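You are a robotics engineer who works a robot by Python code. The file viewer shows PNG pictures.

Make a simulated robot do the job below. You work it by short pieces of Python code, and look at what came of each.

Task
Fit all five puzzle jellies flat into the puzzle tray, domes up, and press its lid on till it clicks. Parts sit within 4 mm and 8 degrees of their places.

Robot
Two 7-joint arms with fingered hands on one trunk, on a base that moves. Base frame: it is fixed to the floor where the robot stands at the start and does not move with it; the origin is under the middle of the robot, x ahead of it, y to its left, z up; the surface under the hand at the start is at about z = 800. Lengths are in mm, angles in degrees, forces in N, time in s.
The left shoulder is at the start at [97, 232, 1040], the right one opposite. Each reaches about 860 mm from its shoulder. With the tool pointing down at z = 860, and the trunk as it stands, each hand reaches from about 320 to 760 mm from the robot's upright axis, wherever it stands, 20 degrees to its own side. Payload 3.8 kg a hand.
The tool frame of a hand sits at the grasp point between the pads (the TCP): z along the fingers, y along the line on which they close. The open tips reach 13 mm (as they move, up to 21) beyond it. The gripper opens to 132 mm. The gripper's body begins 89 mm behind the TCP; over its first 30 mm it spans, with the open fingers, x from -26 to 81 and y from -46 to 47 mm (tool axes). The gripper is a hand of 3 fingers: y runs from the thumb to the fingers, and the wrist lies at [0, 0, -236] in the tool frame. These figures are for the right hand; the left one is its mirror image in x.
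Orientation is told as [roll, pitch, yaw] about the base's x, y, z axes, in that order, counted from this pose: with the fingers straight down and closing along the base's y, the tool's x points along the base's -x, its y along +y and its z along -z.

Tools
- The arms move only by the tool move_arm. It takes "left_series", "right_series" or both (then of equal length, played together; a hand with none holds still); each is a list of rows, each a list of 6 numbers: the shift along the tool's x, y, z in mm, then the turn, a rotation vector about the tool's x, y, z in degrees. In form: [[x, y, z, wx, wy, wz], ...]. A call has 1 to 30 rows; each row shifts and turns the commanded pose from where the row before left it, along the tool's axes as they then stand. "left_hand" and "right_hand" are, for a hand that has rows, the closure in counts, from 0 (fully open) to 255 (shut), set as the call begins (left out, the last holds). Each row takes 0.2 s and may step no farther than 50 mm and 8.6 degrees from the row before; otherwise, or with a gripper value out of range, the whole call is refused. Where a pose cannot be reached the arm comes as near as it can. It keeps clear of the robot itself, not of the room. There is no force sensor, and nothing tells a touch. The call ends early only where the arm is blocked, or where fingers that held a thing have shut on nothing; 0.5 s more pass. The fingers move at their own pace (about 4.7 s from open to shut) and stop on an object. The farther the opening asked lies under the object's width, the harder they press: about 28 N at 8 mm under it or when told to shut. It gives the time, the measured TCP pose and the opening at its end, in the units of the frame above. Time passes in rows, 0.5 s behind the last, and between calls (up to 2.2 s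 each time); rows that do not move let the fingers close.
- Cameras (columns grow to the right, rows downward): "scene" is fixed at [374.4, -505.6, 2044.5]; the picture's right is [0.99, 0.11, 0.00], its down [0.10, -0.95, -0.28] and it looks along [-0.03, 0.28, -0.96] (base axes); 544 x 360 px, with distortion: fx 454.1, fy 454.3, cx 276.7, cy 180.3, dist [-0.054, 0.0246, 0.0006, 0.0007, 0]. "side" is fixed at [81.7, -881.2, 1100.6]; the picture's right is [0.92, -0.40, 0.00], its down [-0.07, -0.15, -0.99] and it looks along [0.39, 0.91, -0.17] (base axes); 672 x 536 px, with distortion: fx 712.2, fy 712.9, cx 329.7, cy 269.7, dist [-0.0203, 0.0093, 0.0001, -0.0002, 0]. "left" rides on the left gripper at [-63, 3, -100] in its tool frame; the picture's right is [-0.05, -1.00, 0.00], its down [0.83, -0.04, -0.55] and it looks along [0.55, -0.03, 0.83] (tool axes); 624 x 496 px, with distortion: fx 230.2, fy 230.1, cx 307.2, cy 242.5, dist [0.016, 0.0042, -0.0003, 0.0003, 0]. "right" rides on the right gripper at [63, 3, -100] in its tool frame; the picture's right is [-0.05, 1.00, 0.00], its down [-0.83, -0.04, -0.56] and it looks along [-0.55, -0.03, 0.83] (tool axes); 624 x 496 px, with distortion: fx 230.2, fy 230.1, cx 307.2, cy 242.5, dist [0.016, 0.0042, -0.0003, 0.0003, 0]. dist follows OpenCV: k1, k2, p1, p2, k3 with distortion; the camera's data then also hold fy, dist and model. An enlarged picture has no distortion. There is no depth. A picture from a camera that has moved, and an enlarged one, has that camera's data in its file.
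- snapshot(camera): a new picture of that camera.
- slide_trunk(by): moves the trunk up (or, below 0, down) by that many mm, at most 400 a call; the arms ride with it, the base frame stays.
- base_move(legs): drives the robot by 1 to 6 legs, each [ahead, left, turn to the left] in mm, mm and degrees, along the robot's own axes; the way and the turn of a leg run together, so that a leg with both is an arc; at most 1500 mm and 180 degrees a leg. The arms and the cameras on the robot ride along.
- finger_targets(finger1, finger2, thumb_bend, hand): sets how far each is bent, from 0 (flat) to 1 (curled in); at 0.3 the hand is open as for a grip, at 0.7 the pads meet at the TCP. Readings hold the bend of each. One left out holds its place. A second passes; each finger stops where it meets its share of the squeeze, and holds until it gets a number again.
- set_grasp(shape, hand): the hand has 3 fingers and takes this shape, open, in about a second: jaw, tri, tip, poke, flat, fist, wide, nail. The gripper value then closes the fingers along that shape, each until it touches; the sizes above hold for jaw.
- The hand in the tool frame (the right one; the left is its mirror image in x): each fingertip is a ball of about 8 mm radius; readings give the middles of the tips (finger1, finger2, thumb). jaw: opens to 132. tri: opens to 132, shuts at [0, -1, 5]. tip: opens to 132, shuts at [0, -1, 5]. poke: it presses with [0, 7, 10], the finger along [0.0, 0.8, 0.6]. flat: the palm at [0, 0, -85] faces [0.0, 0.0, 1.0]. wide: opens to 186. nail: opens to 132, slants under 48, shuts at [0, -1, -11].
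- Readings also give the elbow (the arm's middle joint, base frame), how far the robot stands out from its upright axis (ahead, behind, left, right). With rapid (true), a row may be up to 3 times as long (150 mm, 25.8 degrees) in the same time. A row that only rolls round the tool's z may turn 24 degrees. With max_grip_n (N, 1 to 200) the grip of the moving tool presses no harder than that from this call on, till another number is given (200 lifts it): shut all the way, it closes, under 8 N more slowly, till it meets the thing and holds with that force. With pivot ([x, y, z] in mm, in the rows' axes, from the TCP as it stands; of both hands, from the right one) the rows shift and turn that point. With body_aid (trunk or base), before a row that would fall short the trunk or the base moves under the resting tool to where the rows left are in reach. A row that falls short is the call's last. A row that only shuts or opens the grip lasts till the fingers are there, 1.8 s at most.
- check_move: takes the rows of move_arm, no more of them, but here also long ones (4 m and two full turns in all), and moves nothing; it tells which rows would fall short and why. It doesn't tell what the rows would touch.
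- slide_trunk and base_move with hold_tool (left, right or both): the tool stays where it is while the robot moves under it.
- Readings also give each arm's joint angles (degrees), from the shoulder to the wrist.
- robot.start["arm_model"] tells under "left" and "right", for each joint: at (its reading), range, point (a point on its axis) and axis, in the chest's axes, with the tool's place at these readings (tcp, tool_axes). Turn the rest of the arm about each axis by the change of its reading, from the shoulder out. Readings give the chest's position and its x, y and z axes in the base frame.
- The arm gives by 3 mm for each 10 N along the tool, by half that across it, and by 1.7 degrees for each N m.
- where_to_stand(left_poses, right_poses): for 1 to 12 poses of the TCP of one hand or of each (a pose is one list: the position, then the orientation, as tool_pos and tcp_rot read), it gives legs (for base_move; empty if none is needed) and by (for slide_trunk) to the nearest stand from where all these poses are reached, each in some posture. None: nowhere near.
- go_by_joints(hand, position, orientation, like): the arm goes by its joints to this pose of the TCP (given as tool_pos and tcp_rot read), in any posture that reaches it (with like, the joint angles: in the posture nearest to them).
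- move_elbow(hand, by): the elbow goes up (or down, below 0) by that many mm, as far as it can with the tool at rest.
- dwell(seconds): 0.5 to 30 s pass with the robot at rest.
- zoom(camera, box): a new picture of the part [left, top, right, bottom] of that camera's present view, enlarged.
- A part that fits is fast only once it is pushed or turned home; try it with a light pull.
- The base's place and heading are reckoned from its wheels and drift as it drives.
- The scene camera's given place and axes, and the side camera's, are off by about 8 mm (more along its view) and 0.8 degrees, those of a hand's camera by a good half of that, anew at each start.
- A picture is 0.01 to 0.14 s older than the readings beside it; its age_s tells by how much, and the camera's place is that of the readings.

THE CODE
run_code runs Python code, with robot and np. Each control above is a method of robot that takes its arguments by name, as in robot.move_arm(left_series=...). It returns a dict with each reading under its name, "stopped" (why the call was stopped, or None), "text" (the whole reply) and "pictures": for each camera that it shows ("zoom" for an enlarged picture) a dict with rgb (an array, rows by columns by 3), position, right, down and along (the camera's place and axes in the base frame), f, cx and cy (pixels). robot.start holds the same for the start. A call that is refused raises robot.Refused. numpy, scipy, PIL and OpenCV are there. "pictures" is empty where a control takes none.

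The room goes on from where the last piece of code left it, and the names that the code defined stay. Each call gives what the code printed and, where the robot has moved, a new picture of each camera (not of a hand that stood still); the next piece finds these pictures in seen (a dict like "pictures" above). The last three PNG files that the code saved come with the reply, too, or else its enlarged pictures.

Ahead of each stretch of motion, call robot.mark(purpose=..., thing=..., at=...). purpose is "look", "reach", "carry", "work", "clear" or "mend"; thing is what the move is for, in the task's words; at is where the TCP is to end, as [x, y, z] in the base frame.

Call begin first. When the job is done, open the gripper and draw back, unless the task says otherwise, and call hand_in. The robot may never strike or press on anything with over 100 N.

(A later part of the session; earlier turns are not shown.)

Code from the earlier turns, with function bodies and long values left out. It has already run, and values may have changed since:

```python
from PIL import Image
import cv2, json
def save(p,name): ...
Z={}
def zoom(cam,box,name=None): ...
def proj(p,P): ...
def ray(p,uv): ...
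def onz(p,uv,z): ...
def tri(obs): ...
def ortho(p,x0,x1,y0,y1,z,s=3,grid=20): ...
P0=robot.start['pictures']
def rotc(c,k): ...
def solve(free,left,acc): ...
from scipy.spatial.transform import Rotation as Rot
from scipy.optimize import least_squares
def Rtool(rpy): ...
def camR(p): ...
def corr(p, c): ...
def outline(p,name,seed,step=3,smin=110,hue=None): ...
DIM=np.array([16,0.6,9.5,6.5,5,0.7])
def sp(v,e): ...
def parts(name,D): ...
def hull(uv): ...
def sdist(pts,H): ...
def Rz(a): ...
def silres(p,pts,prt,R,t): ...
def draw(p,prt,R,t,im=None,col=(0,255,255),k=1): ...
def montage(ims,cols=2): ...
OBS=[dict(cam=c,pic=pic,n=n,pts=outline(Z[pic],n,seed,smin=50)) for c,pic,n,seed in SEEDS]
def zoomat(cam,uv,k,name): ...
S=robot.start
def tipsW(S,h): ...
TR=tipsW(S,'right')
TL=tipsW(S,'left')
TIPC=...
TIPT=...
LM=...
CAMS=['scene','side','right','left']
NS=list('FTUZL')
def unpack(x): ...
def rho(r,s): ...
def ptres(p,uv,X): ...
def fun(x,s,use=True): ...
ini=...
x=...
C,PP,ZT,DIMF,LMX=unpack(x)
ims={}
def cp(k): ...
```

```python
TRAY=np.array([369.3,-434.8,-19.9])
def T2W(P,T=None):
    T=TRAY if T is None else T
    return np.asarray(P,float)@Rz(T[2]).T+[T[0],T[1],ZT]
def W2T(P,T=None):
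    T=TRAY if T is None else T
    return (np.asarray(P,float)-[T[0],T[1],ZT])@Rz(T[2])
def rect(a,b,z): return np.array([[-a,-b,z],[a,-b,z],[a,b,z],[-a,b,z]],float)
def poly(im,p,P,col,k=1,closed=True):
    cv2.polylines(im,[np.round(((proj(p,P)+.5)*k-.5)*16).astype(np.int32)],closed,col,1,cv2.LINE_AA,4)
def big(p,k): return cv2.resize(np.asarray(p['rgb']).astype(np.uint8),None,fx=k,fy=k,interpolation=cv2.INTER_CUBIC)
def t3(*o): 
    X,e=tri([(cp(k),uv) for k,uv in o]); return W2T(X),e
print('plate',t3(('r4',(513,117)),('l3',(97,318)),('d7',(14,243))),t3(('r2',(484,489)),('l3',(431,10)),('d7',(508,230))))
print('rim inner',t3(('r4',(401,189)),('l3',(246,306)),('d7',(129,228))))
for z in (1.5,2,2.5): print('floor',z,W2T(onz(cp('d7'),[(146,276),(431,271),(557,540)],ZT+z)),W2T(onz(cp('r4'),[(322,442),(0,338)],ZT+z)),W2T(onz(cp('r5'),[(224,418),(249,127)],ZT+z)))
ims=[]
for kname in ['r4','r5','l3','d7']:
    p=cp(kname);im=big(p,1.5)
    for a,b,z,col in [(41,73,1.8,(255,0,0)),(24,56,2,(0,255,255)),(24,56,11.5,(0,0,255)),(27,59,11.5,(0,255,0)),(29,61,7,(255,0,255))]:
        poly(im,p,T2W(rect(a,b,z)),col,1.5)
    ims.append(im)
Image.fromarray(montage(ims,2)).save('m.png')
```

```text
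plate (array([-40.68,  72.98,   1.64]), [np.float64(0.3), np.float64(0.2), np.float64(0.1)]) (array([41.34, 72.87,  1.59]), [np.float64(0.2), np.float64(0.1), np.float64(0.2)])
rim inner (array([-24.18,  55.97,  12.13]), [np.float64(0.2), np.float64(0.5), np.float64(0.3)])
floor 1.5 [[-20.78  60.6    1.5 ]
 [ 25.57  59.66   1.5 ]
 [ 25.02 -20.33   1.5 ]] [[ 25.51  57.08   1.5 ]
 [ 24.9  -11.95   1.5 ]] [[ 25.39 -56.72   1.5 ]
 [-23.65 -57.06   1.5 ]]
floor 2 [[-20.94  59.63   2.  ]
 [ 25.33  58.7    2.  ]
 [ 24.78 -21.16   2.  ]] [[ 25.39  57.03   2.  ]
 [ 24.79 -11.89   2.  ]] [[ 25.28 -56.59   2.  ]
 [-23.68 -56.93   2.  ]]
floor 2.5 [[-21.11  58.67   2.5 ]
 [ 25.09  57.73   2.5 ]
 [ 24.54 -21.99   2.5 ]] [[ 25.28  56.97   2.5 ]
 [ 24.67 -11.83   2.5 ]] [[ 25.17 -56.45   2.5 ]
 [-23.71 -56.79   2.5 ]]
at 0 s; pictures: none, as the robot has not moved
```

View /workdir/runs/start0/m.png

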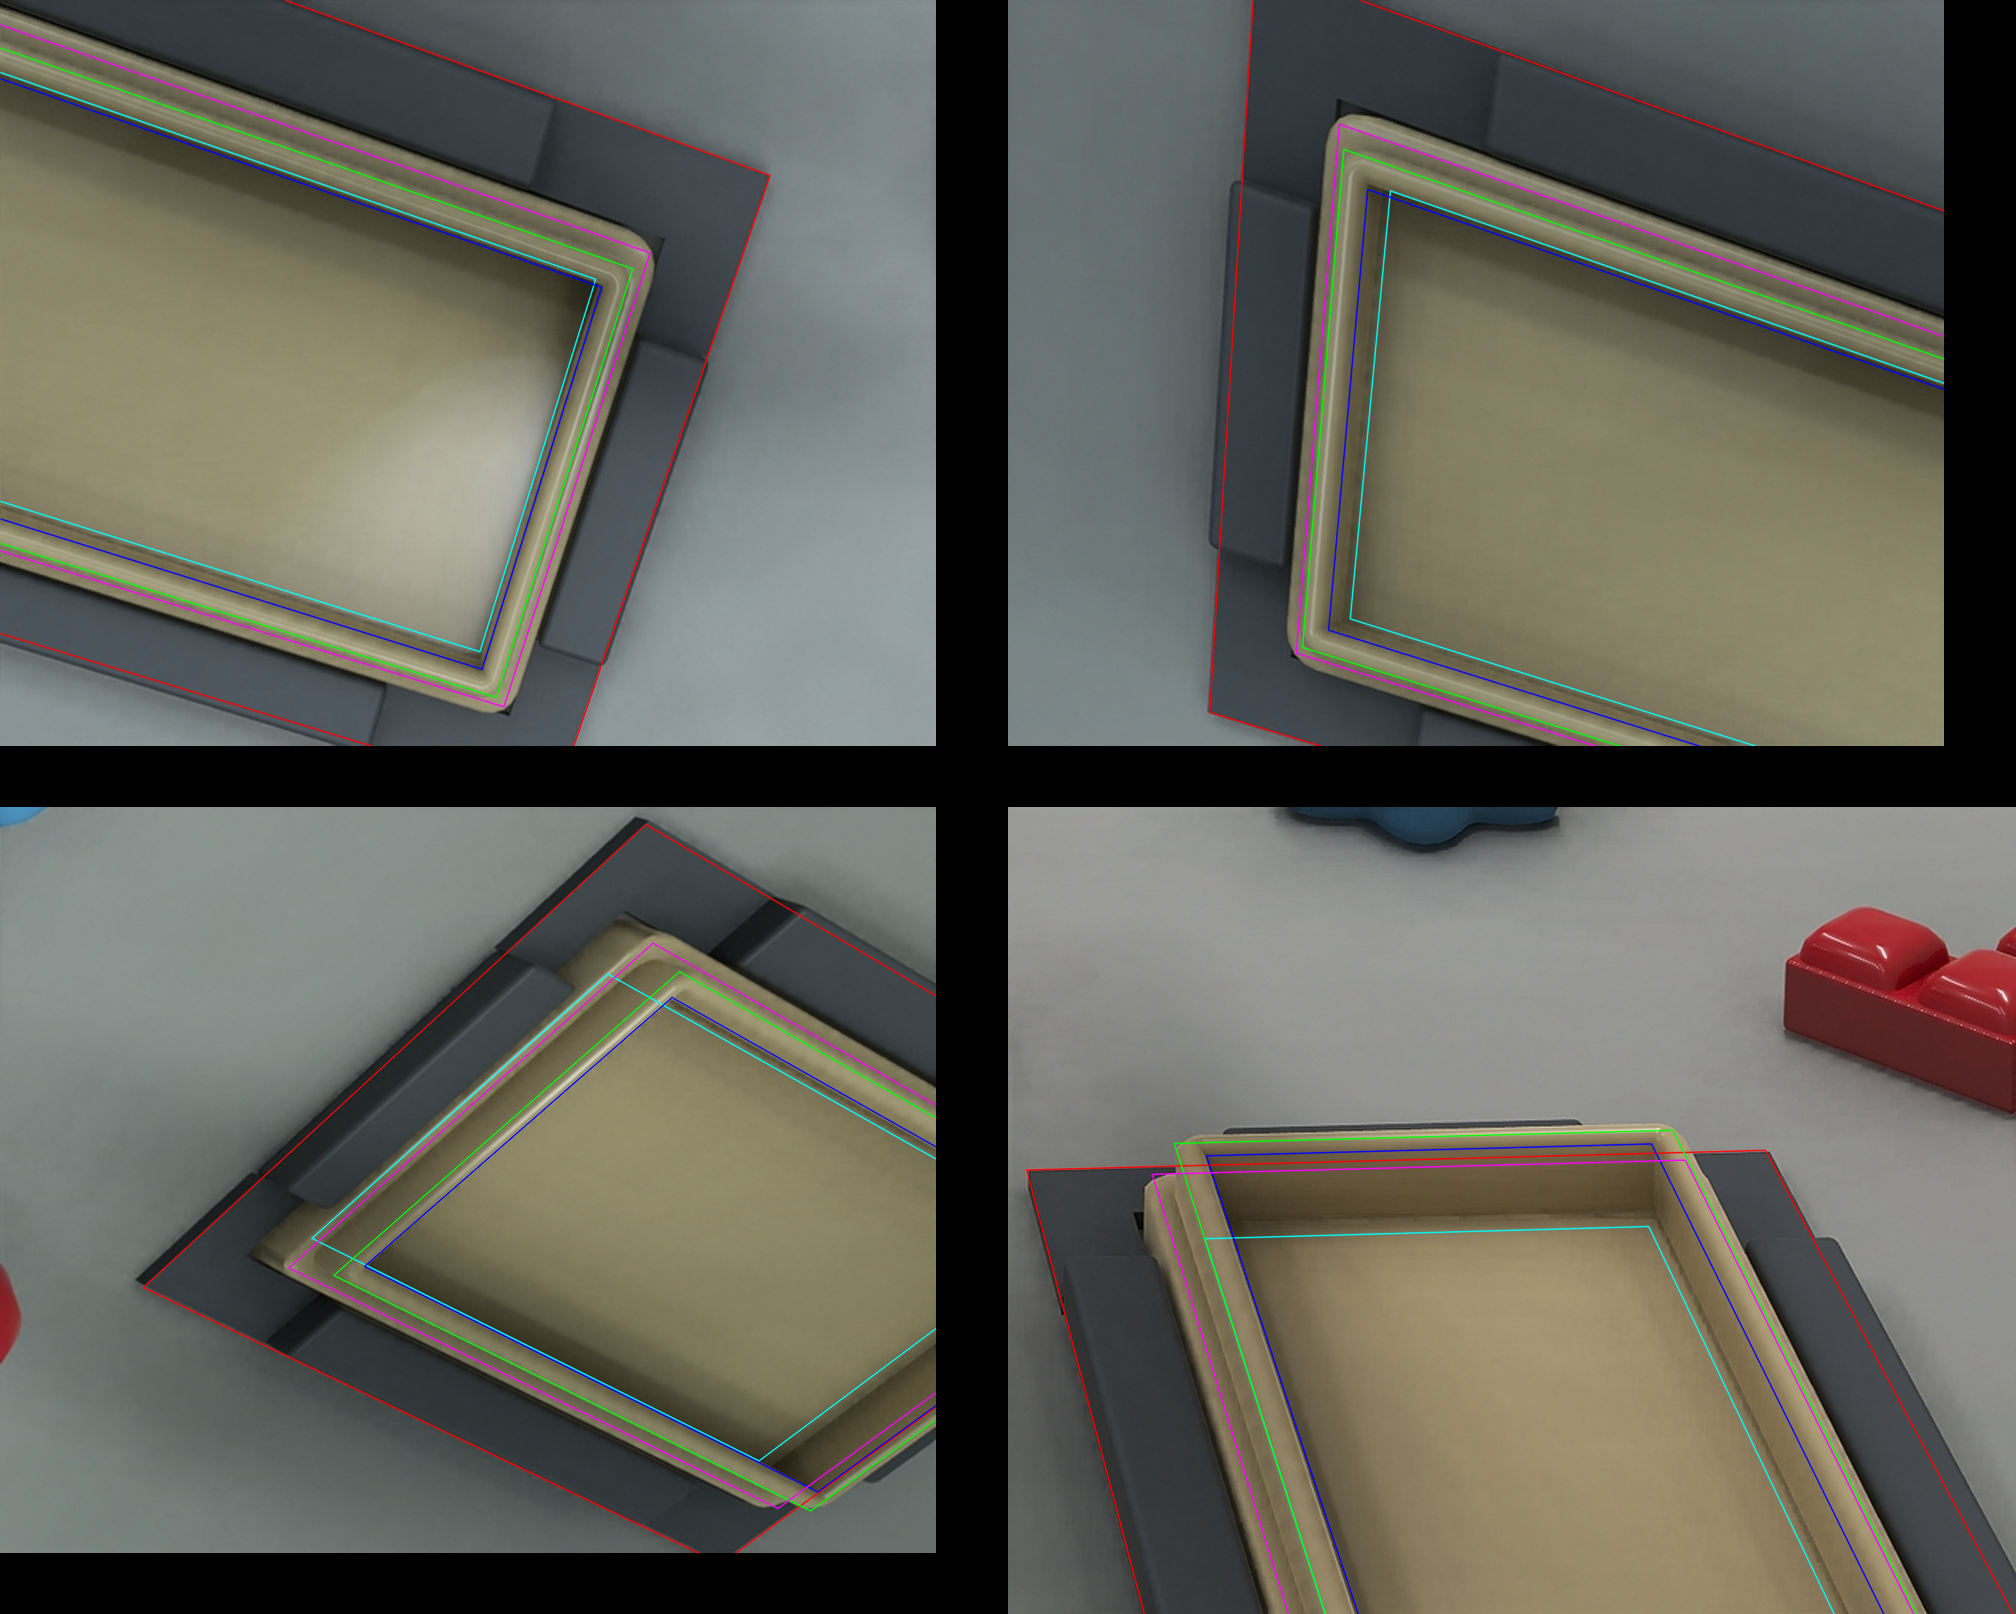

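```python
TRAY=np.array([369.6,-434.9,-19.9])
CMD={h:[np.array(S[h+'_tool_pos'],float),Rtool([0,0,0])] for h in('left','right')}
YAW={'left':0.,'right':0.}
LAST=dict(S); LOG=[]
def ease(s,a=0.,b=1.,r=0.5):
    s=np.clip((np.asarray(s,float)-a)/(b-a),0,1); v=1/(1-r)
    return np.where(s<r,v*s*s/(2*r),np.where(s>1-r,1-v*(1-s)**2/(2*r),v*(s-r/2)))
def arc(p0,y0,p1,y1,n,ztop=None,h=(0,1),up=.3,dn=.7,yr=None,ry=.25):
    s=np.arange(1,n+1)/n; p0=np.asarray(p0,float);p1=np.asarray(p1,float)
    P=p0+(p1-p0)*ease(s,*h,r=.4)[:,None]
    if ztop is None: P[:,2]=p0[2]+(p1[2]-p0[2])*ease(s)
    else: P[:,2]=p0[2]+(ztop-p0[2])*ease(s,0,up)+(p1[2]-ztop)*ease(s,dn,1)
    Y=y0+(y1-y0)*ease(s,*(yr or h),r=ry)
    return [(p,Rtool([0,0,y])) for p,y in zip(P,Y)]
def torows(start,poses):
    p,R=start; rows=[]
    for q,Q in poses:
        rows.append([round(float(v),4) for v in np.r_[R.T@(q-p),Rot.from_matrix(R.T@Q).as_rotvec(degrees=True)]]); p,R=q,Q
    return rows
def show(r):
    print('t',r['t'],'stopped',r['stopped'],'pos',r['right_tool_pos'],'rot',r['right_tcp_rot'],'cmd',CMD['right'][0],round(YAW['right'],2))
    print(' open',r['right_opening'],'tips',r['right_fingertips'],'bend',r['right_bend'],'q',r['right_joint angles'],'elbow',r['right_elbow'],'chest',r['chest position'],'base',r['robot x, y, heading'])
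def note(r):
    global LAST
    LAST=r; LOG.append((dict((k,v) for k,v in r.items() if k!='pictures'),CMD['right'][0].copy(),CMD['right'][1].copy())); show(r)
    if r['stopped']: print(r['text'])
def run(poses,yaw=None,left=None,**kw):
    a=dict(right_series=torows(CMD['right'],poses),**kw)
    if left: a['left_series']=torows(CMD['left'],left)
    r=robot.move_arm(**a)
    CMD['right']=[poses[-1][0].copy(),poses[-1][1].copy()]
    if yaw is not None: YAW['right']=float(yaw)
    if left: CMD['left']=list(left[-1])
    note(r); return r
def cnt(w): return int(round(255*(1-w/132)))
# grips in piece frames: (u,v), hand yaw minus piece yaw, width
GRIP={'T':((8,-2.5),90,30.4),'L':((8,6),90,30.4),'Z':((0,6),90,46.4),'F':((6,0),0,46.4),'U':((0,8),90,46.4)}
GOAL={'U':((0,-48),0),'F':((0,-16),90),'Z':((0,0),0),'L':((-16,48),-90),'T':((16,32),180)}
def gripat(n,q):
    g,dy,w=GRIP[n]; return (Rz(q[2])@[g[0],g[1],0])[:2]+q[:2],q[2]+dy
def goalpose(n): return np.r_[T2W([*GOAL[n][0],0])[:2],TRAY[2]+GOAL[n][1]]
seq=[]
for n in 'TLZFU':
    print(n,gripat(n,PP[n]),gripat(n,goalpose(n)))
    for (xy,y),z in ((gripat(n,PP[n]),818),(gripat(n,goalpose(n)),826)): seq.append((np.r_[xy,z],y))
poses=[];p0,y0=CMD['right'][0],0
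for p,y in seq:
    m=int(abs(y-y0)//70)+1
    poses+=[(p0+(p-p0)*(i+1)/m,Rtool([0,0,y0+(y-y0)*(i+1)/m])) for i in range(m)];p0,y0=p,y
rows=torows(CMD['right'],poses)[:12];print(len(poses))
lr=torows(CMD['left'],[(np.array([400,170,1000.]),Rtool([0,0,0]))]*len(rows))
print(robot.check_move(right_series=rows,left_series=lr)['text'])
```

```text
T (array([ 529.95, -155.34]), np.float64(70.62080308043119)) (array([ 388.87, -405.18]), np.float64(250.1))
L (array([ 474.43, -362.75]), np.float64(111.74585264873807)) (array([ 373.81, -393.88]), np.float64(-19.900000000000006))
Z (array([ 353.67, -243.63]), np.float64(102.61958002630949)) (array([ 371.64, -429.26]), np.float64(70.1))
F (array([559.31, -57.02]), np.float64(10.29921230917244)) (array([ 366.2, -444.3]), np.float64(70.1))
U (array([ 375.84, -160.02]), np.float64(78.0634880317775)) (array([ 355.98, -472.51]), np.float64(70.1))
16
right hand would fall short: row 2, 3 (row 2: joint 2 at its end (1 is at the shoulder); short by 52.0 mm and 11.0 degrees; another posture of the arm reaches the last pose; with body_aid the robot looks for a place from which the rows are in reach)
left fingertips at the last pose, as now bent (base frame): [[412.0, 244.0, 995.0], [388.0, 244.0, 995.0], [400.0, 95.0, 996.0]]
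right fingertips at the last pose, as now bent (base frame): [[298.0, -416.0, 821.0], [306.0, -393.0, 821.0], [442.0, -455.0, 822.0]]
at 0 s; pictures: scene, side
```

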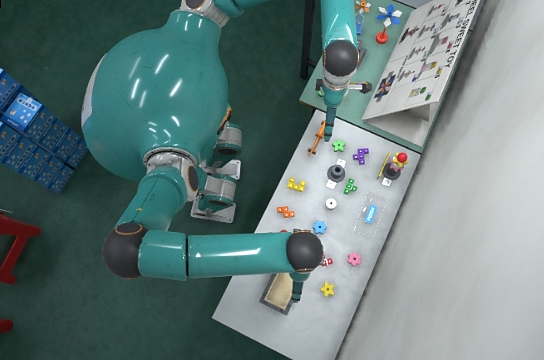

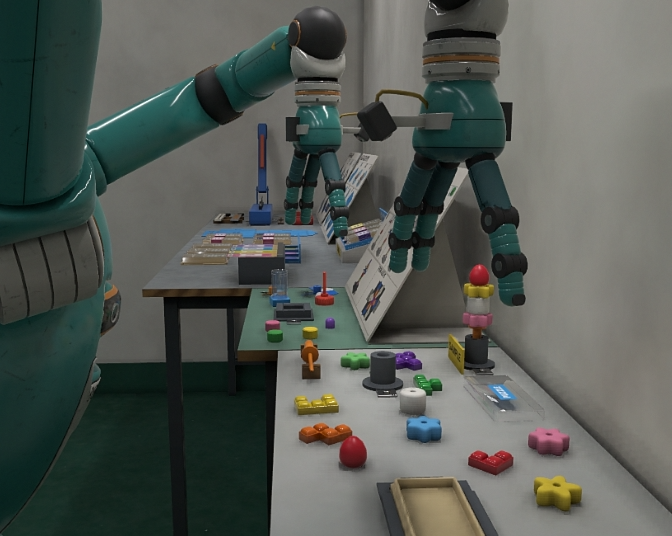

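```python
AM=S['arm_model']['right']
def fk(q,st=None,AM=AM,full=False):
    st=st or LAST
    R=np.eye(3);t=np.zeros(3);pts=[]
    for i in range(7):
        a=np.array(AM['axis'][i]);pt=np.array(AM['point'][i]);pts.append(R@pt+t)
        Ri=Rot.from_rotvec(a/np.linalg.norm(a)*np.radians(q[i]-AM['at'][i])).as_matrix()
        t=t+R@(pt-Ri@pt);R=R@Ri
    Cx=np.array(st['chest axes']).T;c=np.array(st['chest position'])
    p=Cx@(R@np.array(AM['tcp'])+t)+c;Rt=Cx@R@np.array(AM['tool_axes']).T
    return (p,Rt,np.array(pts)@Cx.T+c) if full else (p,Rt)
print(fk(S['right_joint angles'],full=True))
rng=np.array(AM['range'])
def ik(p,R,q0,ez=None,lim=True):
    def f(q):
        a,B,pts=fk(q,full=True)
        r=[a-p,Rot.from_matrix(B.T@R).as_rotvec(degrees=True)*5,(q-q0)*.002]
        if ez is not None:r.append([(pts[3][2]-ez)*.05])
        return np.concatenate(r)
    s=least_squares(f,np.clip(q0,rng[:,0]+.1,rng[:,1]-.1),bounds=(rng[:,0],rng[:,1]) if lim else(-np.inf,np.inf))
    return s.x,np.linalg.norm(s.fun[:6]),fk(s.x,full=True)[2][3]
q0=np.array(S['right_joint angles'])
for p,y in [seq[0],seq[1],seq[3],seq[6],seq[8],seq[9]]:
    print(p,y)
    for ez in (1260,1200,1140,1080,1020):
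        q,e,el=ik(p,Rtool([0,0,y]),q0,ez,lim=False);print('   ',q.round(0),round(e,1),el.round(0))
```

```text
(array([ 399.08, -403.16, 1000.55]), array([[-1.,  0.,  0.],
       [ 0.,  1.,  0.],
       [-0.,  0., -1.]]), array([[  68.47, -174.3 , 1016.25],
       [  83.2 , -241.7 , 1013.62],
       [  80.48, -300.36, 1090.48],
       [ 103.86, -437.3 , 1270.74],
       [ 203.45, -438.19, 1275.43],
       [ 399.  , -403.42, 1236.94],
       [ 399.09, -403.36, 1181.91]]))
[ 529.95 -155.34  818.  ] 70.62080308043119
    [-11. 187.  11.  92.  -0.  46.  30.] 0.0 [ 299. -199. 1239.]
    [-23. 165.  42.  91. -45.  57.  61.] 0.0 [ 323. -314. 1200.]
    [ 136.   64. -105.  101.  -73.   72.   79.] 0.0 [ 363. -388. 1140.]
    [-59. 155.  96.  90. -81.  84.  76.] 0.0 [ 343. -387. 1080.]
    [-76. 158. 119.  91. -94.  97.  77.] 0.0 [ 346. -388. 1020.]
[ 388.87 -405.18  826.  ] 250.1
    [ 23. 146. -20. 121. -45.  44. 212.] 0.0 [ 166. -432. 1260.]
    [ 36. 129. -21. 122. -63.  60. 226.] 0.0 [ 141. -500. 1200.]
    [ 70. 118. -45. 124. -73.  73. 233.] 0.0 [ 131. -536. 1140.]
    [ -6. 103.  38. 120. -80.  86. 236.] 0.0 [ 130. -555. 1080.]
    [ 20.  92.  21. 121. -85.  98. 237.] 0.0 [ 137. -561. 1020.]
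[ 373.81 -393.88  826.  ] -19.900000000000006
    [ 27. 145. -22. 126. -49.  45. 127.] 0.0 [ 154. -438. 1260.]
    [ 42. 129. -25. 127. -65.  60. 140.] 0.0 [ 131. -502. 1200.]
    [ 79. 119. -54. 129. -74.  73. 145.] 0.0 [ 123. -537. 1140.]
    [ 164.  120. -134.  128.  -85.   86.  148.] 0.0 [ 121. -552. 1080.]
    [ 192.  129. -155.  127.  -91.   98.  148.] 0.0 [ 123. -551. 1020.]
[559.31 -57.02 818.  ] 10.29921230917244
    [-17. 197.  19.  74.   0.  55. 100.] 0.2 [ 315. -148. 1201.]
    [-19. 193.  23.  74.  -7.  55. 105.] 0.0 [ 321. -164. 1200.]
    [-38. 175.  66.  73. -57.  70. 131.] 0.0 [ 362. -265. 1140.]
    [-54. 172.  92.  73. -78.  84. 137.] 0.0 [ 375. -291. 1080.]
    [-68. 176. 116.  73. -96.  97. 138.] 0.0 [ 378. -292. 1020.]
[ 375.84 -160.02  818.  ] 78.0634880317775
    [ -3. 159.  33. 129. -52.  43.  75.] 0.0 [ 257. -342. 1260.]
    [-20. 147.  54. 128. -68.  59.  86.] 0.0 [ 280. -403. 1200.]
    [-42. 142.  78. 128. -77.  72.  91.] 0.0 [ 294. -435. 1140.]
    [115.  75. -75. 136. -83.  84.  99.] 0.0 [ 331. -455. 1080.]
    [-84. 147. 124. 128. -90.  97.  94.] 0.0 [ 305. -449. 1020.]
[ 355.98 -472.51  826.  ] 70.1
    [ 33. 146. -39. 120. -43.  44.  18.] 0.0 [ 133. -445. 1260.]
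    [ 60. 132. -51. 121. -63.  60.  33.] 0.0 [  93. -506. 1200.]
    [ 98. 126. -79. 122. -75.  73.  39.] 0.0 [  75. -538. 1140.]
    [-37.  94.  66. 117. -81.  86.  43.] 0.0 [  71. -561. 1080.]
    [ 169.  134. -132.  121.  -91.   98.   41.] 0.0 [  71. -553. 1020.]
at 0 s; pictures: none, as the robot has not moved
```

```python
import io,contextlib
def chk(wps,left=True,start=None,quiet=False):
    poses=[];p0,y0=CMD['right'][0],YAW['right']
    for p,y in wps:
        p=np.array(p,float);m=int(abs(y-y0)//95)+1
        poses+=[(p0+(p-p0)*(i+1)/m,Rtool([0,0,y0+(y-y0)*(i+1)/m])) for i in range(m)];p0,y0=p,y
    a=dict(right_series=torows(CMD['right'],poses))
    if left: a['left_series']=torows(CMD['left'],[(np.array([400,200,1000.]),Rtool([0,0,0]))]*len(poses))
    r=robot.check_move(**a);print(len(poses),r['text'].split('\n')[0]);return r
Th=([530,-155.3,870],70.6);Tg=([530,-155.3,815],70.6)
r=chk([Th,Tg]);print(r.keys())
chk([Th,Tg,Th,([389,-405,870],250),([389,-405,826],250)])
chk([Th,Tg,Th,([389,-405,870],70),([389,-405,826],70)])
chk([([559,-57,870],10),([559,-57,815],10)])
chk([([559,-57,870],10),([559,-57,815],10),([559,-57,880],10),([366,-444,880],70),([366,-444,826],70)])
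w=robot.where_to_stand(right_poses=[[*map(float,p),0,0,float((y+180)%360-180)] for p,y in seq]);print(w['text'])
for p,y in seq+[(np.array([588,-225,815]),73)]:
    print(p,round(y))
    for ez in (1180,1140,1100,1060):
        q,e,el=ik(p,Rtool([0,0,y]),np.array([90,70,-50,110,-75,75,130-y]),ez);print('   ',q.round(0),round(e,1),el.round(0))
```

```text
2 right hand would fall short: row 1, 2 (row 1: joint 2 at its end (1 is at the shoulder); short by 45.0 mm and 10.0 degrees; another posture of the arm reaches the last pose; with body_aid the robot looks for a place from which the rows are in reach)
dict_keys(['stopped', 'text', 'right hand would fall short', 'left fingertips at the last pose, as now bent (base frame)', 'right fingertips at the last pose, as now bent (base frame)', 'pictures'])
6 right hand would fall short: row 1, 2, 3, 4 (row 1: joint 2 at its end (1 is at the shoulder); short by 45.0 mm and 10.0 degrees; another posture of the arm reaches the last pose; with body_aid the robot looks for a place from which the rows are in reach)
5 right hand would fall short: row 1, 2, 3 (row 1: joint 2 at its end (1 is at the shoulder); short by 45.0 mm and 10.0 degrees; another posture of the arm reaches the last pose; with body_aid the robot looks for a place from which the rows are in reach)
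2 right hand would fall short: row 1, 2 (row 1: joint 2 at its end (1 is at the shoulder); short by 144.0 mm and 3.0 degrees; another posture of the arm reaches the last pose; with body_aid the robot looks for a place from which the rows are in reach)
5 right hand would fall short: row 1, 2, 3, 4 (row 1: joint 2 at its end (1 is at the shoulder); short by 144.0 mm and 3.0 degrees; another posture of the arm reaches the last pose; with body_aid the robot looks for a place from which the rows are in reach)
legs: []
by: 0.0
[ 529.95 -155.34  818.  ] 71
    [ 146.   60. -121.  101.  -64.   63.   75.] 0.0 [ 357. -365. 1180.]
    [ 136.   64. -105.  101.  -73.   72.   79.] 0.0 [ 363. -388. 1140.]
    [125.  65. -90. 101. -79.  80.  82.] 0.0 [ 367. -402. 1100.]
    [114.  64. -75. 101. -85.  88.  83.] 0.0 [ 370. -408. 1060.]
[ 388.87 -405.18  826.  ] 250
    [  43.  125.  -24.  123.  -67.   64. -131.] 0.0 [ 136. -514. 1180.]
    [  70.  118.  -46.  124.  -73.   73. -127.] 0.0 [ 131. -536. 1140.]
    [ 146.  116. -118.  125.  -82.   82. -125.] 0.0 [ 129. -549. 1100.]
    [ 170.  119. -140.  124.  -85.   86. -125.] 0.1 [ 128. -551. 1081.]
[ 474.43 -362.75  818.  ] 112
    [ 164.   90. -147.  110.  -71.   64.   12.] 0.0 [ 234. -492. 1176.]
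    [ 146.   96. -123.  111.  -76.   72.   15.] 0.0 [ 229. -511. 1140.]
    [113.  98. -84. 112. -80.  80.  17.] 0.0 [ 227. -524. 1100.]
    [ 85.  95. -50. 111. -83.  88.  18.] 0.0 [ 227. -531. 1060.]
[ 373.81 -393.88  826.  ] -20
    [ 50. 125. -30. 127. -68.  65. 142.] 0.0 [ 127. -516. 1180.]
    [ 79. 119. -54. 129. -74.  73. 145.] 0.0 [ 123. -537. 1140.]
    [ 142.  118. -113.  129.  -82.   82.  147.] 0.0 [ 121. -550. 1100.]
    [ 170.  121. -139.  128.  -86.   88.  148.] 0.1 [ 121. -553. 1073.]
[ 353.67 -243.63  818.  ] 103
    [ 163.   90. -136.  142.  -81.   64.   58.] 0.0 [ 237. -489. 1180.]
    [ 141.   94. -110.  142.  -82.   73.   60.] 0.0 [ 239. -506. 1140.]
    [113.  95. -78. 142. -82.  80.  61.] 0.0 [ 241. -517. 1100.]
    [ 90.  92. -51. 142. -82.  88.  62.] 0.0 [ 245. -522. 1060.]
[ 371.64 -429.26  826.  ] 70
    [ 59. 127. -42. 124. -68.  65.  44.] 0.0 [ 111. -518. 1180.]
    [ 90. 121. -67. 125. -75.  73.  48.] 0.0 [ 104. -539. 1140.]
    [ 134.  121. -107.  125.  -82.   82.   50.] 0.0 [ 101. -551. 1100.]
    [ 165.  125. -133.  124.  -87.   90.   50.] 0.0 [ 100. -555. 1060.]
[559.31 -57.02 818.  ] 10
    [ 147.   42. -122.   86.  -54.   62.  135.] 0.0 [ 387. -267. 1180.]
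    [ 137.   46. -106.   86.  -67.   71.  141.] 0.0 [ 399. -294. 1140.]
    [128.  47. -92.  86. -76.  80. 144.] 0.0 [ 406. -310. 1100.]
    [120.  47. -78.  86. -85.  88. 146.] 0.0 [ 411. -316. 1060.]
[ 366.2 -444.3  826. ] 70
    [ 64. 128. -49. 123. -68.  65.  41.] 0.0 [ 102. -519. 1180.]
    [ 94. 123. -73. 124. -75.  73.  45.] 0.0 [  93. -539. 1140.]
    [ 131.  123. -105.  124.  -81.   82.   47.] 0.0 [  89. -551. 1100.]
    [ 160.  127. -128.  124.  -87.   90.   47.] 0.0 [  88. -555. 1060.]
[ 375.84 -160.02  818.  ] 78
    [ 148.   73. -115.  136.  -78.   64.   95.] 0.0 [ 317. -425. 1180.]
    [135.  76. -99. 136. -80.  72.  97.] 0.0 [ 323. -442. 1140.]
    [121.  76. -83. 136. -82.  80.  98.] 0.0 [ 329. -452. 1100.]
    [109.  74. -68. 136. -84.  88.  99.] 0.0 [ 333. -456. 1060.]
[ 355.98 -472.51  826.  ] 70
    [ 71. 130. -58. 121. -67.  65.  35.] 0.0 [  85. -519. 1180.]
    [ 98. 126. -79. 122. -75.  73.  39.] 0.0 [  75. -538. 1140.]
    [ 128.  126. -103.  122.  -81.   82.   41.] 0.0 [  69. -549. 1100.]
    [ 152.  129. -121.  122.  -87.   90.   41.] 0.0 [  68. -554. 1060.]
[ 588 -225  815] 73
    [ 147.   60. -132.   87.  -55.   61.   53.] 0.0 [ 357. -365. 1180.]
    [ 136.   65. -113.   87.  -67.   70.   59.] 0.0 [ 359. -395. 1140.]
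    [125.  67. -94.  87. -76.  79.  62.] 0.0 [ 360. -413. 1100.]
    [113.  66. -76.  87. -84.  88.  64.] 0.0 [ 362. -421. 1060.]
at 0 s; pictures: scene, side
```

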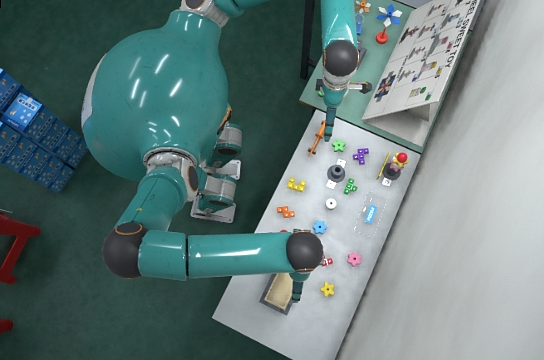

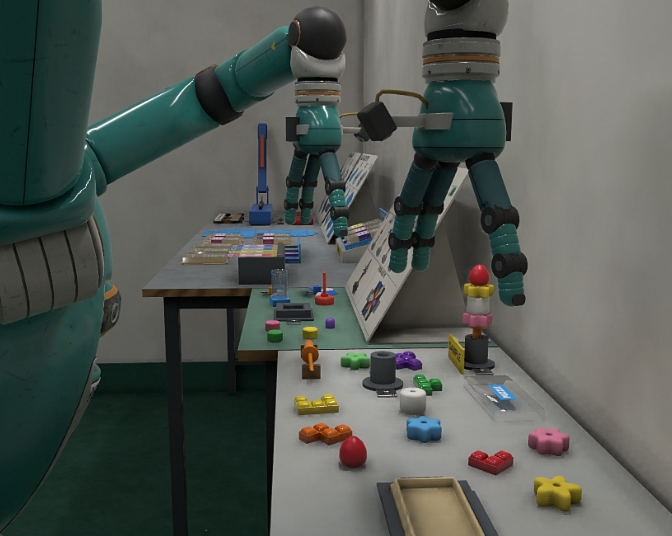

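```python
tgt=np.array([524,-172,925.])
for ez in (1220,1190,1160,1130):
    q1,e,el=ik(tgt,Rtool([0,0,70.6]),np.array([136,64,-105,101,-73,72,79]),ez);print(q1.round(0),e,el)
q1,e,el=ik(tgt,Rtool([0,0,70.6]),np.array([136,64,-105,101,-73,72,79]),1160)
for s in np.linspace(0,1,11):
    p,R,pts=fk(q0+(q1-q0)*s,full=True);print(p.round(0),R[:,2],pts[3].round(0))
```

```text
[ 157.   65. -119.   99.  -57.   76.   70.] 3.6738649181469967e-05 [ 320.43 -383.07 1219.97]
[ 148.   68. -106.   99.  -63.   82.   74.] 1.8911312540870235e-05 [ 330.96 -398.58 1189.99]
[139.  69. -92.  99. -68.  88.  77.] 2.5762486269118194e-05 [ 340.89 -408.41 1160.01]
[130.  69. -80.  99. -73.  94.  79.] 4.187902117287775e-05 [ 350.33 -413.41 1130.03]
[ 399. -403. 1001.] [ 0.  0. -1.] [ 104. -437. 1271.]
[ 400. -422.  989.] [ 0.04  0.11 -0.99] [  93. -475. 1238.]
[ 407. -426.  969.] [ 0.06  0.2  -0.98] [  95. -506. 1201.]
[ 420. -417.  947.] [ 0.06  0.29 -0.95] [ 110. -527. 1165.]
[ 438. -395.  926.] [ 0.04  0.35 -0.93] [ 136. -539. 1133.]
[ 457. -362.  909.] [-0.    0.39 -0.92] [ 172. -540. 1109.]
[ 475. -322.  900.] [-0.05  0.38 -0.92] [ 212. -531. 1095.]
[ 491. -280.  897.] [-0.08  0.34 -0.94] [ 253. -512. 1094.]
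[ 504. -239.  900.] [-0.09  0.26 -0.96] [ 291. -484. 1106.]
[ 515. -202.  909.] [-0.07  0.14 -0.99] [ 321. -449. 1128.]
[ 524. -172.  925.] [-0.  0. -1.] [ 341. -408. 1160.]
at 0 s; pictures: none, as the robot has not moved
```

```python
robot.mark(purpose='reach',thing='green T puzzle jelly',at=[530,-155,815])
r=robot.go_by_joints(hand='right',position=[524,-170,930],orientation=[0,0,70.6],like=[140,69,-95,99,-68,87,77])
CMD['right']=[np.array([524,-170,930.]),Rtool([0,0,70.6])];YAW['right']=70.6
note(r);print(r['text'])
chk([Th,Tg,Th,([389,-405,870],250),([389,-405,826],250),([474,-363,815],112),([374,-394,826],-20),([354,-244,815],103),([372,-429,826],70),([559,-57,815],10),([366,-444,826],70),([376,-160,815],78)])
```

```text
Traceback (most recent call last):
  File "code18", line 3, in <module>
    r=robot.go_by_joints(hand='right',position=[524,-170,930],orientation=[0,0,70.6],like=[140,69,-95,99,-68,87,77])
Refused: it found no way there; nothing moved
at 0 s; pictures: scene, side
```

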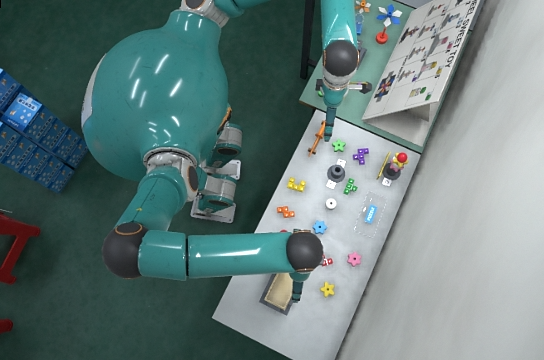

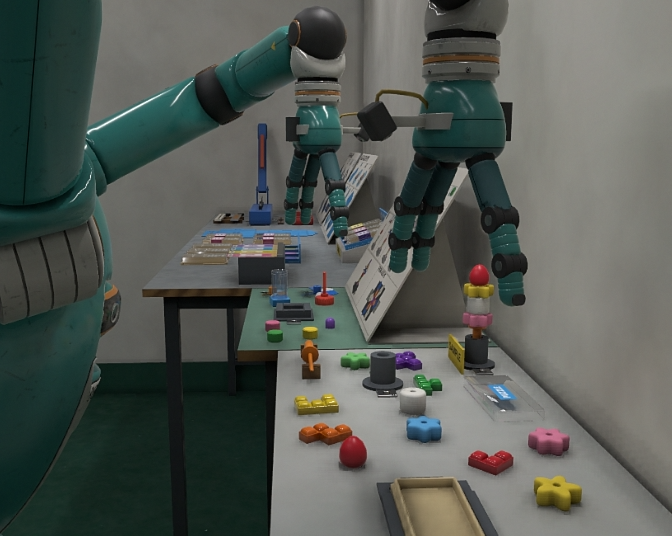

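```python
robot.mark(purpose='clear',thing='left hand out of the way of the puzzle jellies',at=[400,200,1000])
n=10
left=arc(CMD['left'][0],0,[400,200,1000],0,n)
r=run([tuple(CMD['right'])]*n,0,left=left,right_hand=cnt(38))
print(r['left_tool_pos'])
robot.mark(purpose='reach',thing='green T puzzle jelly',at=[530,-155,815])
r=robot.go_by_joints(hand='right',position=[524,-170,930],orientation=[0,0,70.6],like=[140,69,-95,99,-68,87,77])
CMD['right']=[np.array([524,-170,930.]),Rtool([0,0,70.6])];YAW['right']=70.6
note(r);print(r['text'])
chk([Th,Tg,Th,([389,-405,870],250),([389,-405,826],250),([474,-363,815],112),([374,-394,826],-20),([354,-244,815],103),([372,-429,826],70),([559,-57,815],10)],left=False)
```

```text
t 2.5 stopped None pos [398.7, -402.7, 1000.6] rot [0.0, -0.1, 0.0] cmd [ 398.7 -402.7 1000.6] 0.0
 open 39.2 tips [[11.4, 26.7, 4.7], [-11.6, 26.7, 5.1], [0.3, -27.2, 4.4]] bend [0.59, 0.59, 0.58] q [43.2, 146.2, -14.7, 106.5, -38.1, 79.0, 100.1] elbow [104.8, -435.4, 1269.7] chest [51.3, -0.4, 1026.6] base [0.4, 0.6, -0.0]
[399.4, 200.7, 998.9]
t 6.4 stopped None pos [524.9, -169.2, 929.4] rot [-0.2, 0.1, 70.9] cmd [ 524. -170.  930.] 70.6
 open 40.0 tips [[11.4, 26.7, 4.7], [-11.6, 26.7, 5.1], [0.3, -27.2, 4.4]] bend [0.59, 0.59, 0.58] q [137.9, 68.8, -90.0, 98.6, -68.7, 89.8, 77.2] elbow [345.2, -406.3, 1156.0] chest [51.3, -0.4, 1026.5] base [0.4, 0.6, -0.0]
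t: 6.4
left_tool_pos: [399.3, 200.4, 998.7]
left_tcp_rot: [0.0, 0.0, 0.0]
left_opening: 131.9
left_shape: jaw
left_bend: [0.3, 0.3, 0.3]
left_fingertips: [[-11.5, 73.5, 4.4], [12.1, 74.7, 4.9], [0.5, -75.0, 4.1]]
left_joint angles: [135.3, 82.5, -68.0, 119.8, -59.2, 102.8, -17.5]
left_elbow: [290.2, 465.4, 1153.9]
right_tool_pos: [524.9, -169.2, 929.4]
right_tcp_rot: [-0.2, 0.1, 70.9]
right_opening: 40.0
right_shape: jaw
right_bend: [0.59, 0.59, 0.58]
right_fingertips: [[11.4, 26.7, 4.7], [-11.6, 26.7, 5.1], [0.3, -27.2, 4.4]]
right_joint angles: [137.9, 68.8, -90.0, 98.6, -68.7, 89.8, 77.2]
right_elbow: [345.2, -406.3, 1156.0]
trunk travel left (down, up): [-327.0, 155.0]
robot x, y, heading: [0.4, 0.6, -0.0]
stands out: [592.0, 283.0, 530.0, 479.0]
chest position: [51.3, -0.4, 1026.5]
chest axes: [[0.8587, 0.0, -0.5124], [0.0, 1.0, 0.0], [0.5124, 0.0, 0.8587]]
14 every row is in reach
at 6 s; pictures: scene, right, left, side
```

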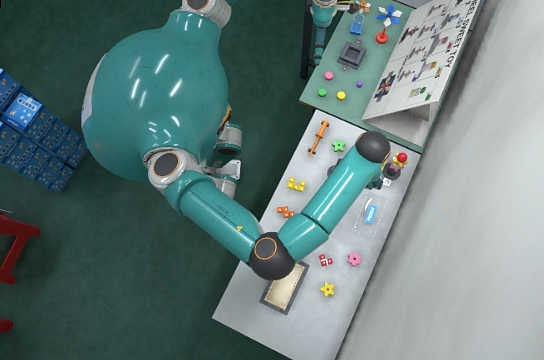

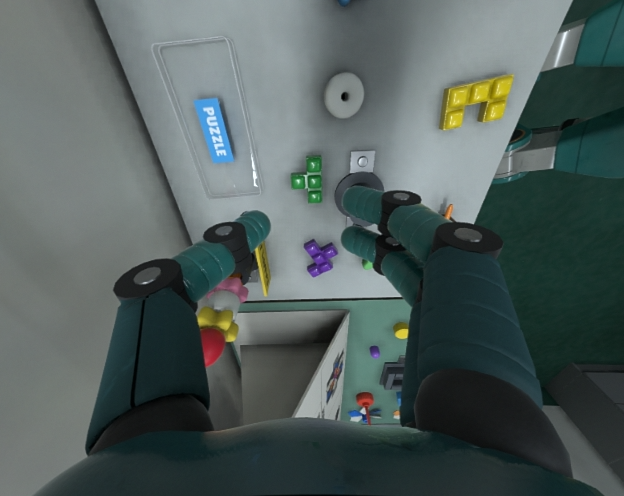

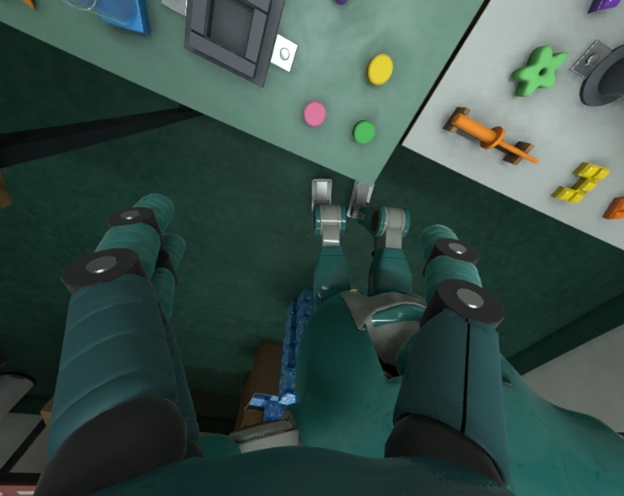

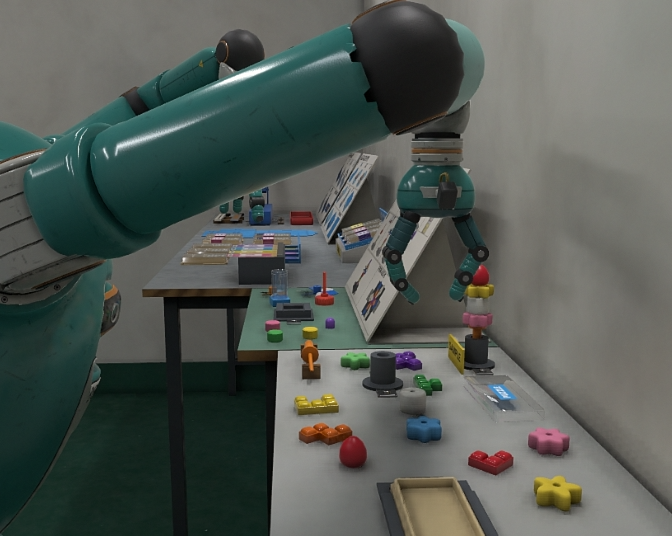

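```python
STATES={'a':dict(LAST)}
zoomat('side',(437,262),5.5,'a_d');zoomat('right',(335,185),4,'a_r');zoomat('right',(320,258),6,'a_rF');zoomat('right',(478,100),5,'a_rU');zoomat('right',(205,118),2.8,'a_rlid');zoomat('right',(305,225),3,'a_rt');zoomat('scene',(295,280),6,'a_s')
Image.fromarray(montage([np.asarray(Z[k]['rgb']).astype(np.uint8) for k in ['a_d','a_r','a_rU','a_rlid','a_rt','a_s']],3)).save('m.png')
def fitpiece(keys,n,q,z=None,free=(0,1,5),tilt=(0,0),seedp=None,ss=(2,.5,.15),pts=None):
    # pose: x,y,z,rx,ry,yaw
    v=np.array([q[0],q[1],ZT if z is None else z,*tilt,q[2]],float);prt=parts(n,DIMF);free=list(free)
    ps=[cp(k) for k in keys]
    if pts is None: pts=[outline(p,n,proj(p,v[:3]+[0,0,10]),smin=50,step=4) for p in ps]
    RR=lambda w:Rot.from_rotvec([w[3],w[4],0],degrees=True).as_matrix()@Rz(w[5])
    def f(u,s):
        w=v.copy();w[free]+=u
        r=np.concatenate([silres(p,a,prt,RR(w),w[:3]) for p,a in zip(ps,pts)])
        return rho(r,s) if s else r
    u=np.zeros(len(free))
    for s in ss: u=least_squares(f,u,args=(s,),max_nfev=30).x
    res=f(u,0);v[free]+=u
    return v,np.median(np.abs(res)).round(2),(np.abs(res)<.25).mean().round(2)
for k,n in (('a_r','T'),('a_rF','F'),('a_rU','U')): print(n,PP[n],fitpiece([k],n,PP[n]))
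print(Z['a_r']['position'],np.array(LAST['right_tool_pos'])+Rtool(LAST['right_tcp_rot'])@[63,3,-100])
for st,k in ((S,'r1'),(LAST,'a_r')):
    R=Rtool(st['right_tcp_rot']);print(R.T@(Z[k]['position']-st['right_tool_pos']),Rot.from_matrix(R.T@camR(Z[k])).as_rotvec(degrees=True),fk(st['right_joint angles'],st)[0],st['right_tool_pos'])
```

```text
T [ 523.23 -150.33  -19.38] (array([ 521.44, -152.7 ,  800.51,    0.  ,    0.  ,  -19.57]), np.float64(0.11), np.float64(0.67))
F [553.4  -58.09  10.3 ] (array([552.21, -59.78, 800.51,   0.  ,   0.  ,  10.42]), np.float64(0.1), np.float64(0.75))
U [ 374.18 -167.85  -11.94] (array([ 372.32, -169.73,  800.51,    0.  ,    0.  ,  -12.12]), np.float64(0.07), np.float64(0.73))
[ 500.1 -230.  1031.7] [ 501.18 -227.47 1029.5 ]
[  62.72    1.8  -100.91] [-25.83 -27.16  90.01] [ 399.08 -403.16 1000.55] [398.7, -402.7, 1000.6]
[  65.75    3.18 -102.2 ] [-25.9  -27.35  90.13] [ 524.48 -170.61  930.1 ] [524.9, -169.2, 929.4]
at 6 s; pictures: none, as the robot has not moved
```

View /workdir/runs/start0/m.png

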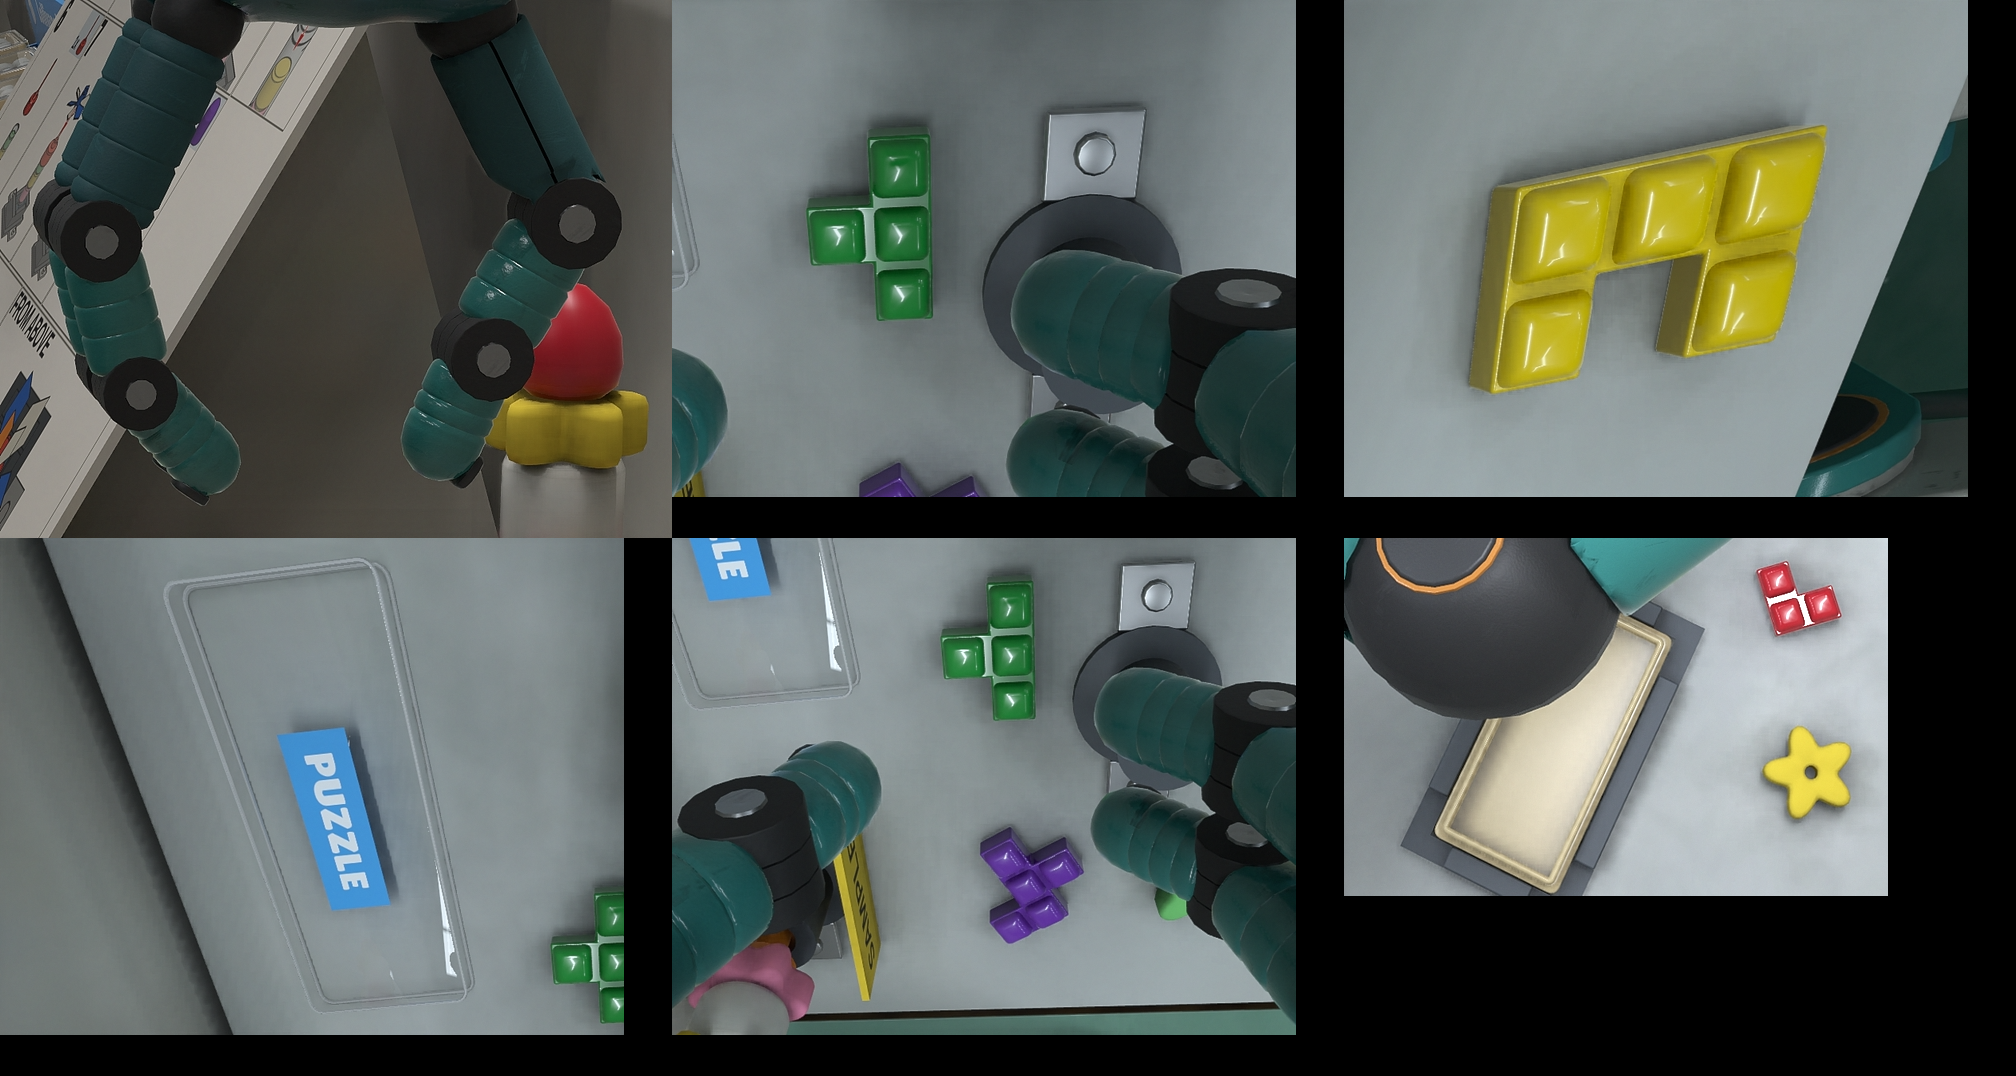

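```python
def bend(y): return round(0.7-(abs(y))/166.,4)   # y: inner surface of a tip from the TCP plane
def fingers(y1,y2,yt):
    r=robot.finger_targets(finger1=float(0.7-y1/166),finger2=float(0.7-y2/166),thumb_bend=float(0.7-yt/166),hand='right');note(r);return r
GRIP['T']=((4,-7.5),270,30.4)
xy,yw=gripat('T',PP['T']);print(xy,yw)
robot.mark(purpose='reach',thing='green T puzzle jelly',at=[float(xy[0]),float(xy[1]),815])
fingers(19.2+3.5,3.2+3.5,11.2+3.5)
poses=arc(CMD['right'][0],YAW['right'],np.r_[xy,855],yw,27,ry=.2)
r=run(poses,yw,max_grip_n=8)
STATES['b']=dict(LAST,cmd=CMD['right'][:])
zoomat('side',proj(corr(P0['side'],C['side']),np.r_[xy,845]),6,'b_d');zoomat('right',(305,205),3,'b_r')
save(Z['b_d'],'v1.png');save(Z['b_r'],'v2.png')
```

```text
[ 524.52 -158.73] 250.6208030804312
t 7.3 stopped None pos [524.9, -169.2, 929.2] rot [-0.1, 0.1, 70.9] cmd [ 524. -170.  930.] 70.6
 open 40.9 tips [[11.6, 30.2, 6.6], [-12.0, 15.2, 5.6], [0.5, -23.8, 3.7]] bend [0.56, 0.66, 0.61] q [137.8, 68.8, -89.9, 98.5, -68.7, 89.8, 77.2] elbow [345.2, -406.3, 1156.0] chest [51.3, -0.4, 1026.5] base [0.4, 0.6, -0.0]
t 13.2 stopped None pos [524.0, -158.1, 855.1] rot [0.0, -0.1, -109.4] cmd [ 524.52 -158.73  855.  ] 250.62
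 open 40.9 tips [[11.9, 30.8, 5.9], [-12.0, 15.2, 5.6], [0.5, -23.8, 3.7]] bend [0.56, 0.66, 0.61] q [122.1, 66.2, -80.2, 102.1, -79.1, 87.9, -97.8] elbow [361.9, -408.0, 1096.7] chest [50.0, -0.1, 1028.8] base [0.4, 0.6, -0.0]
at 13 s; pictures: scene, right, side, v1.png, v2.png
```

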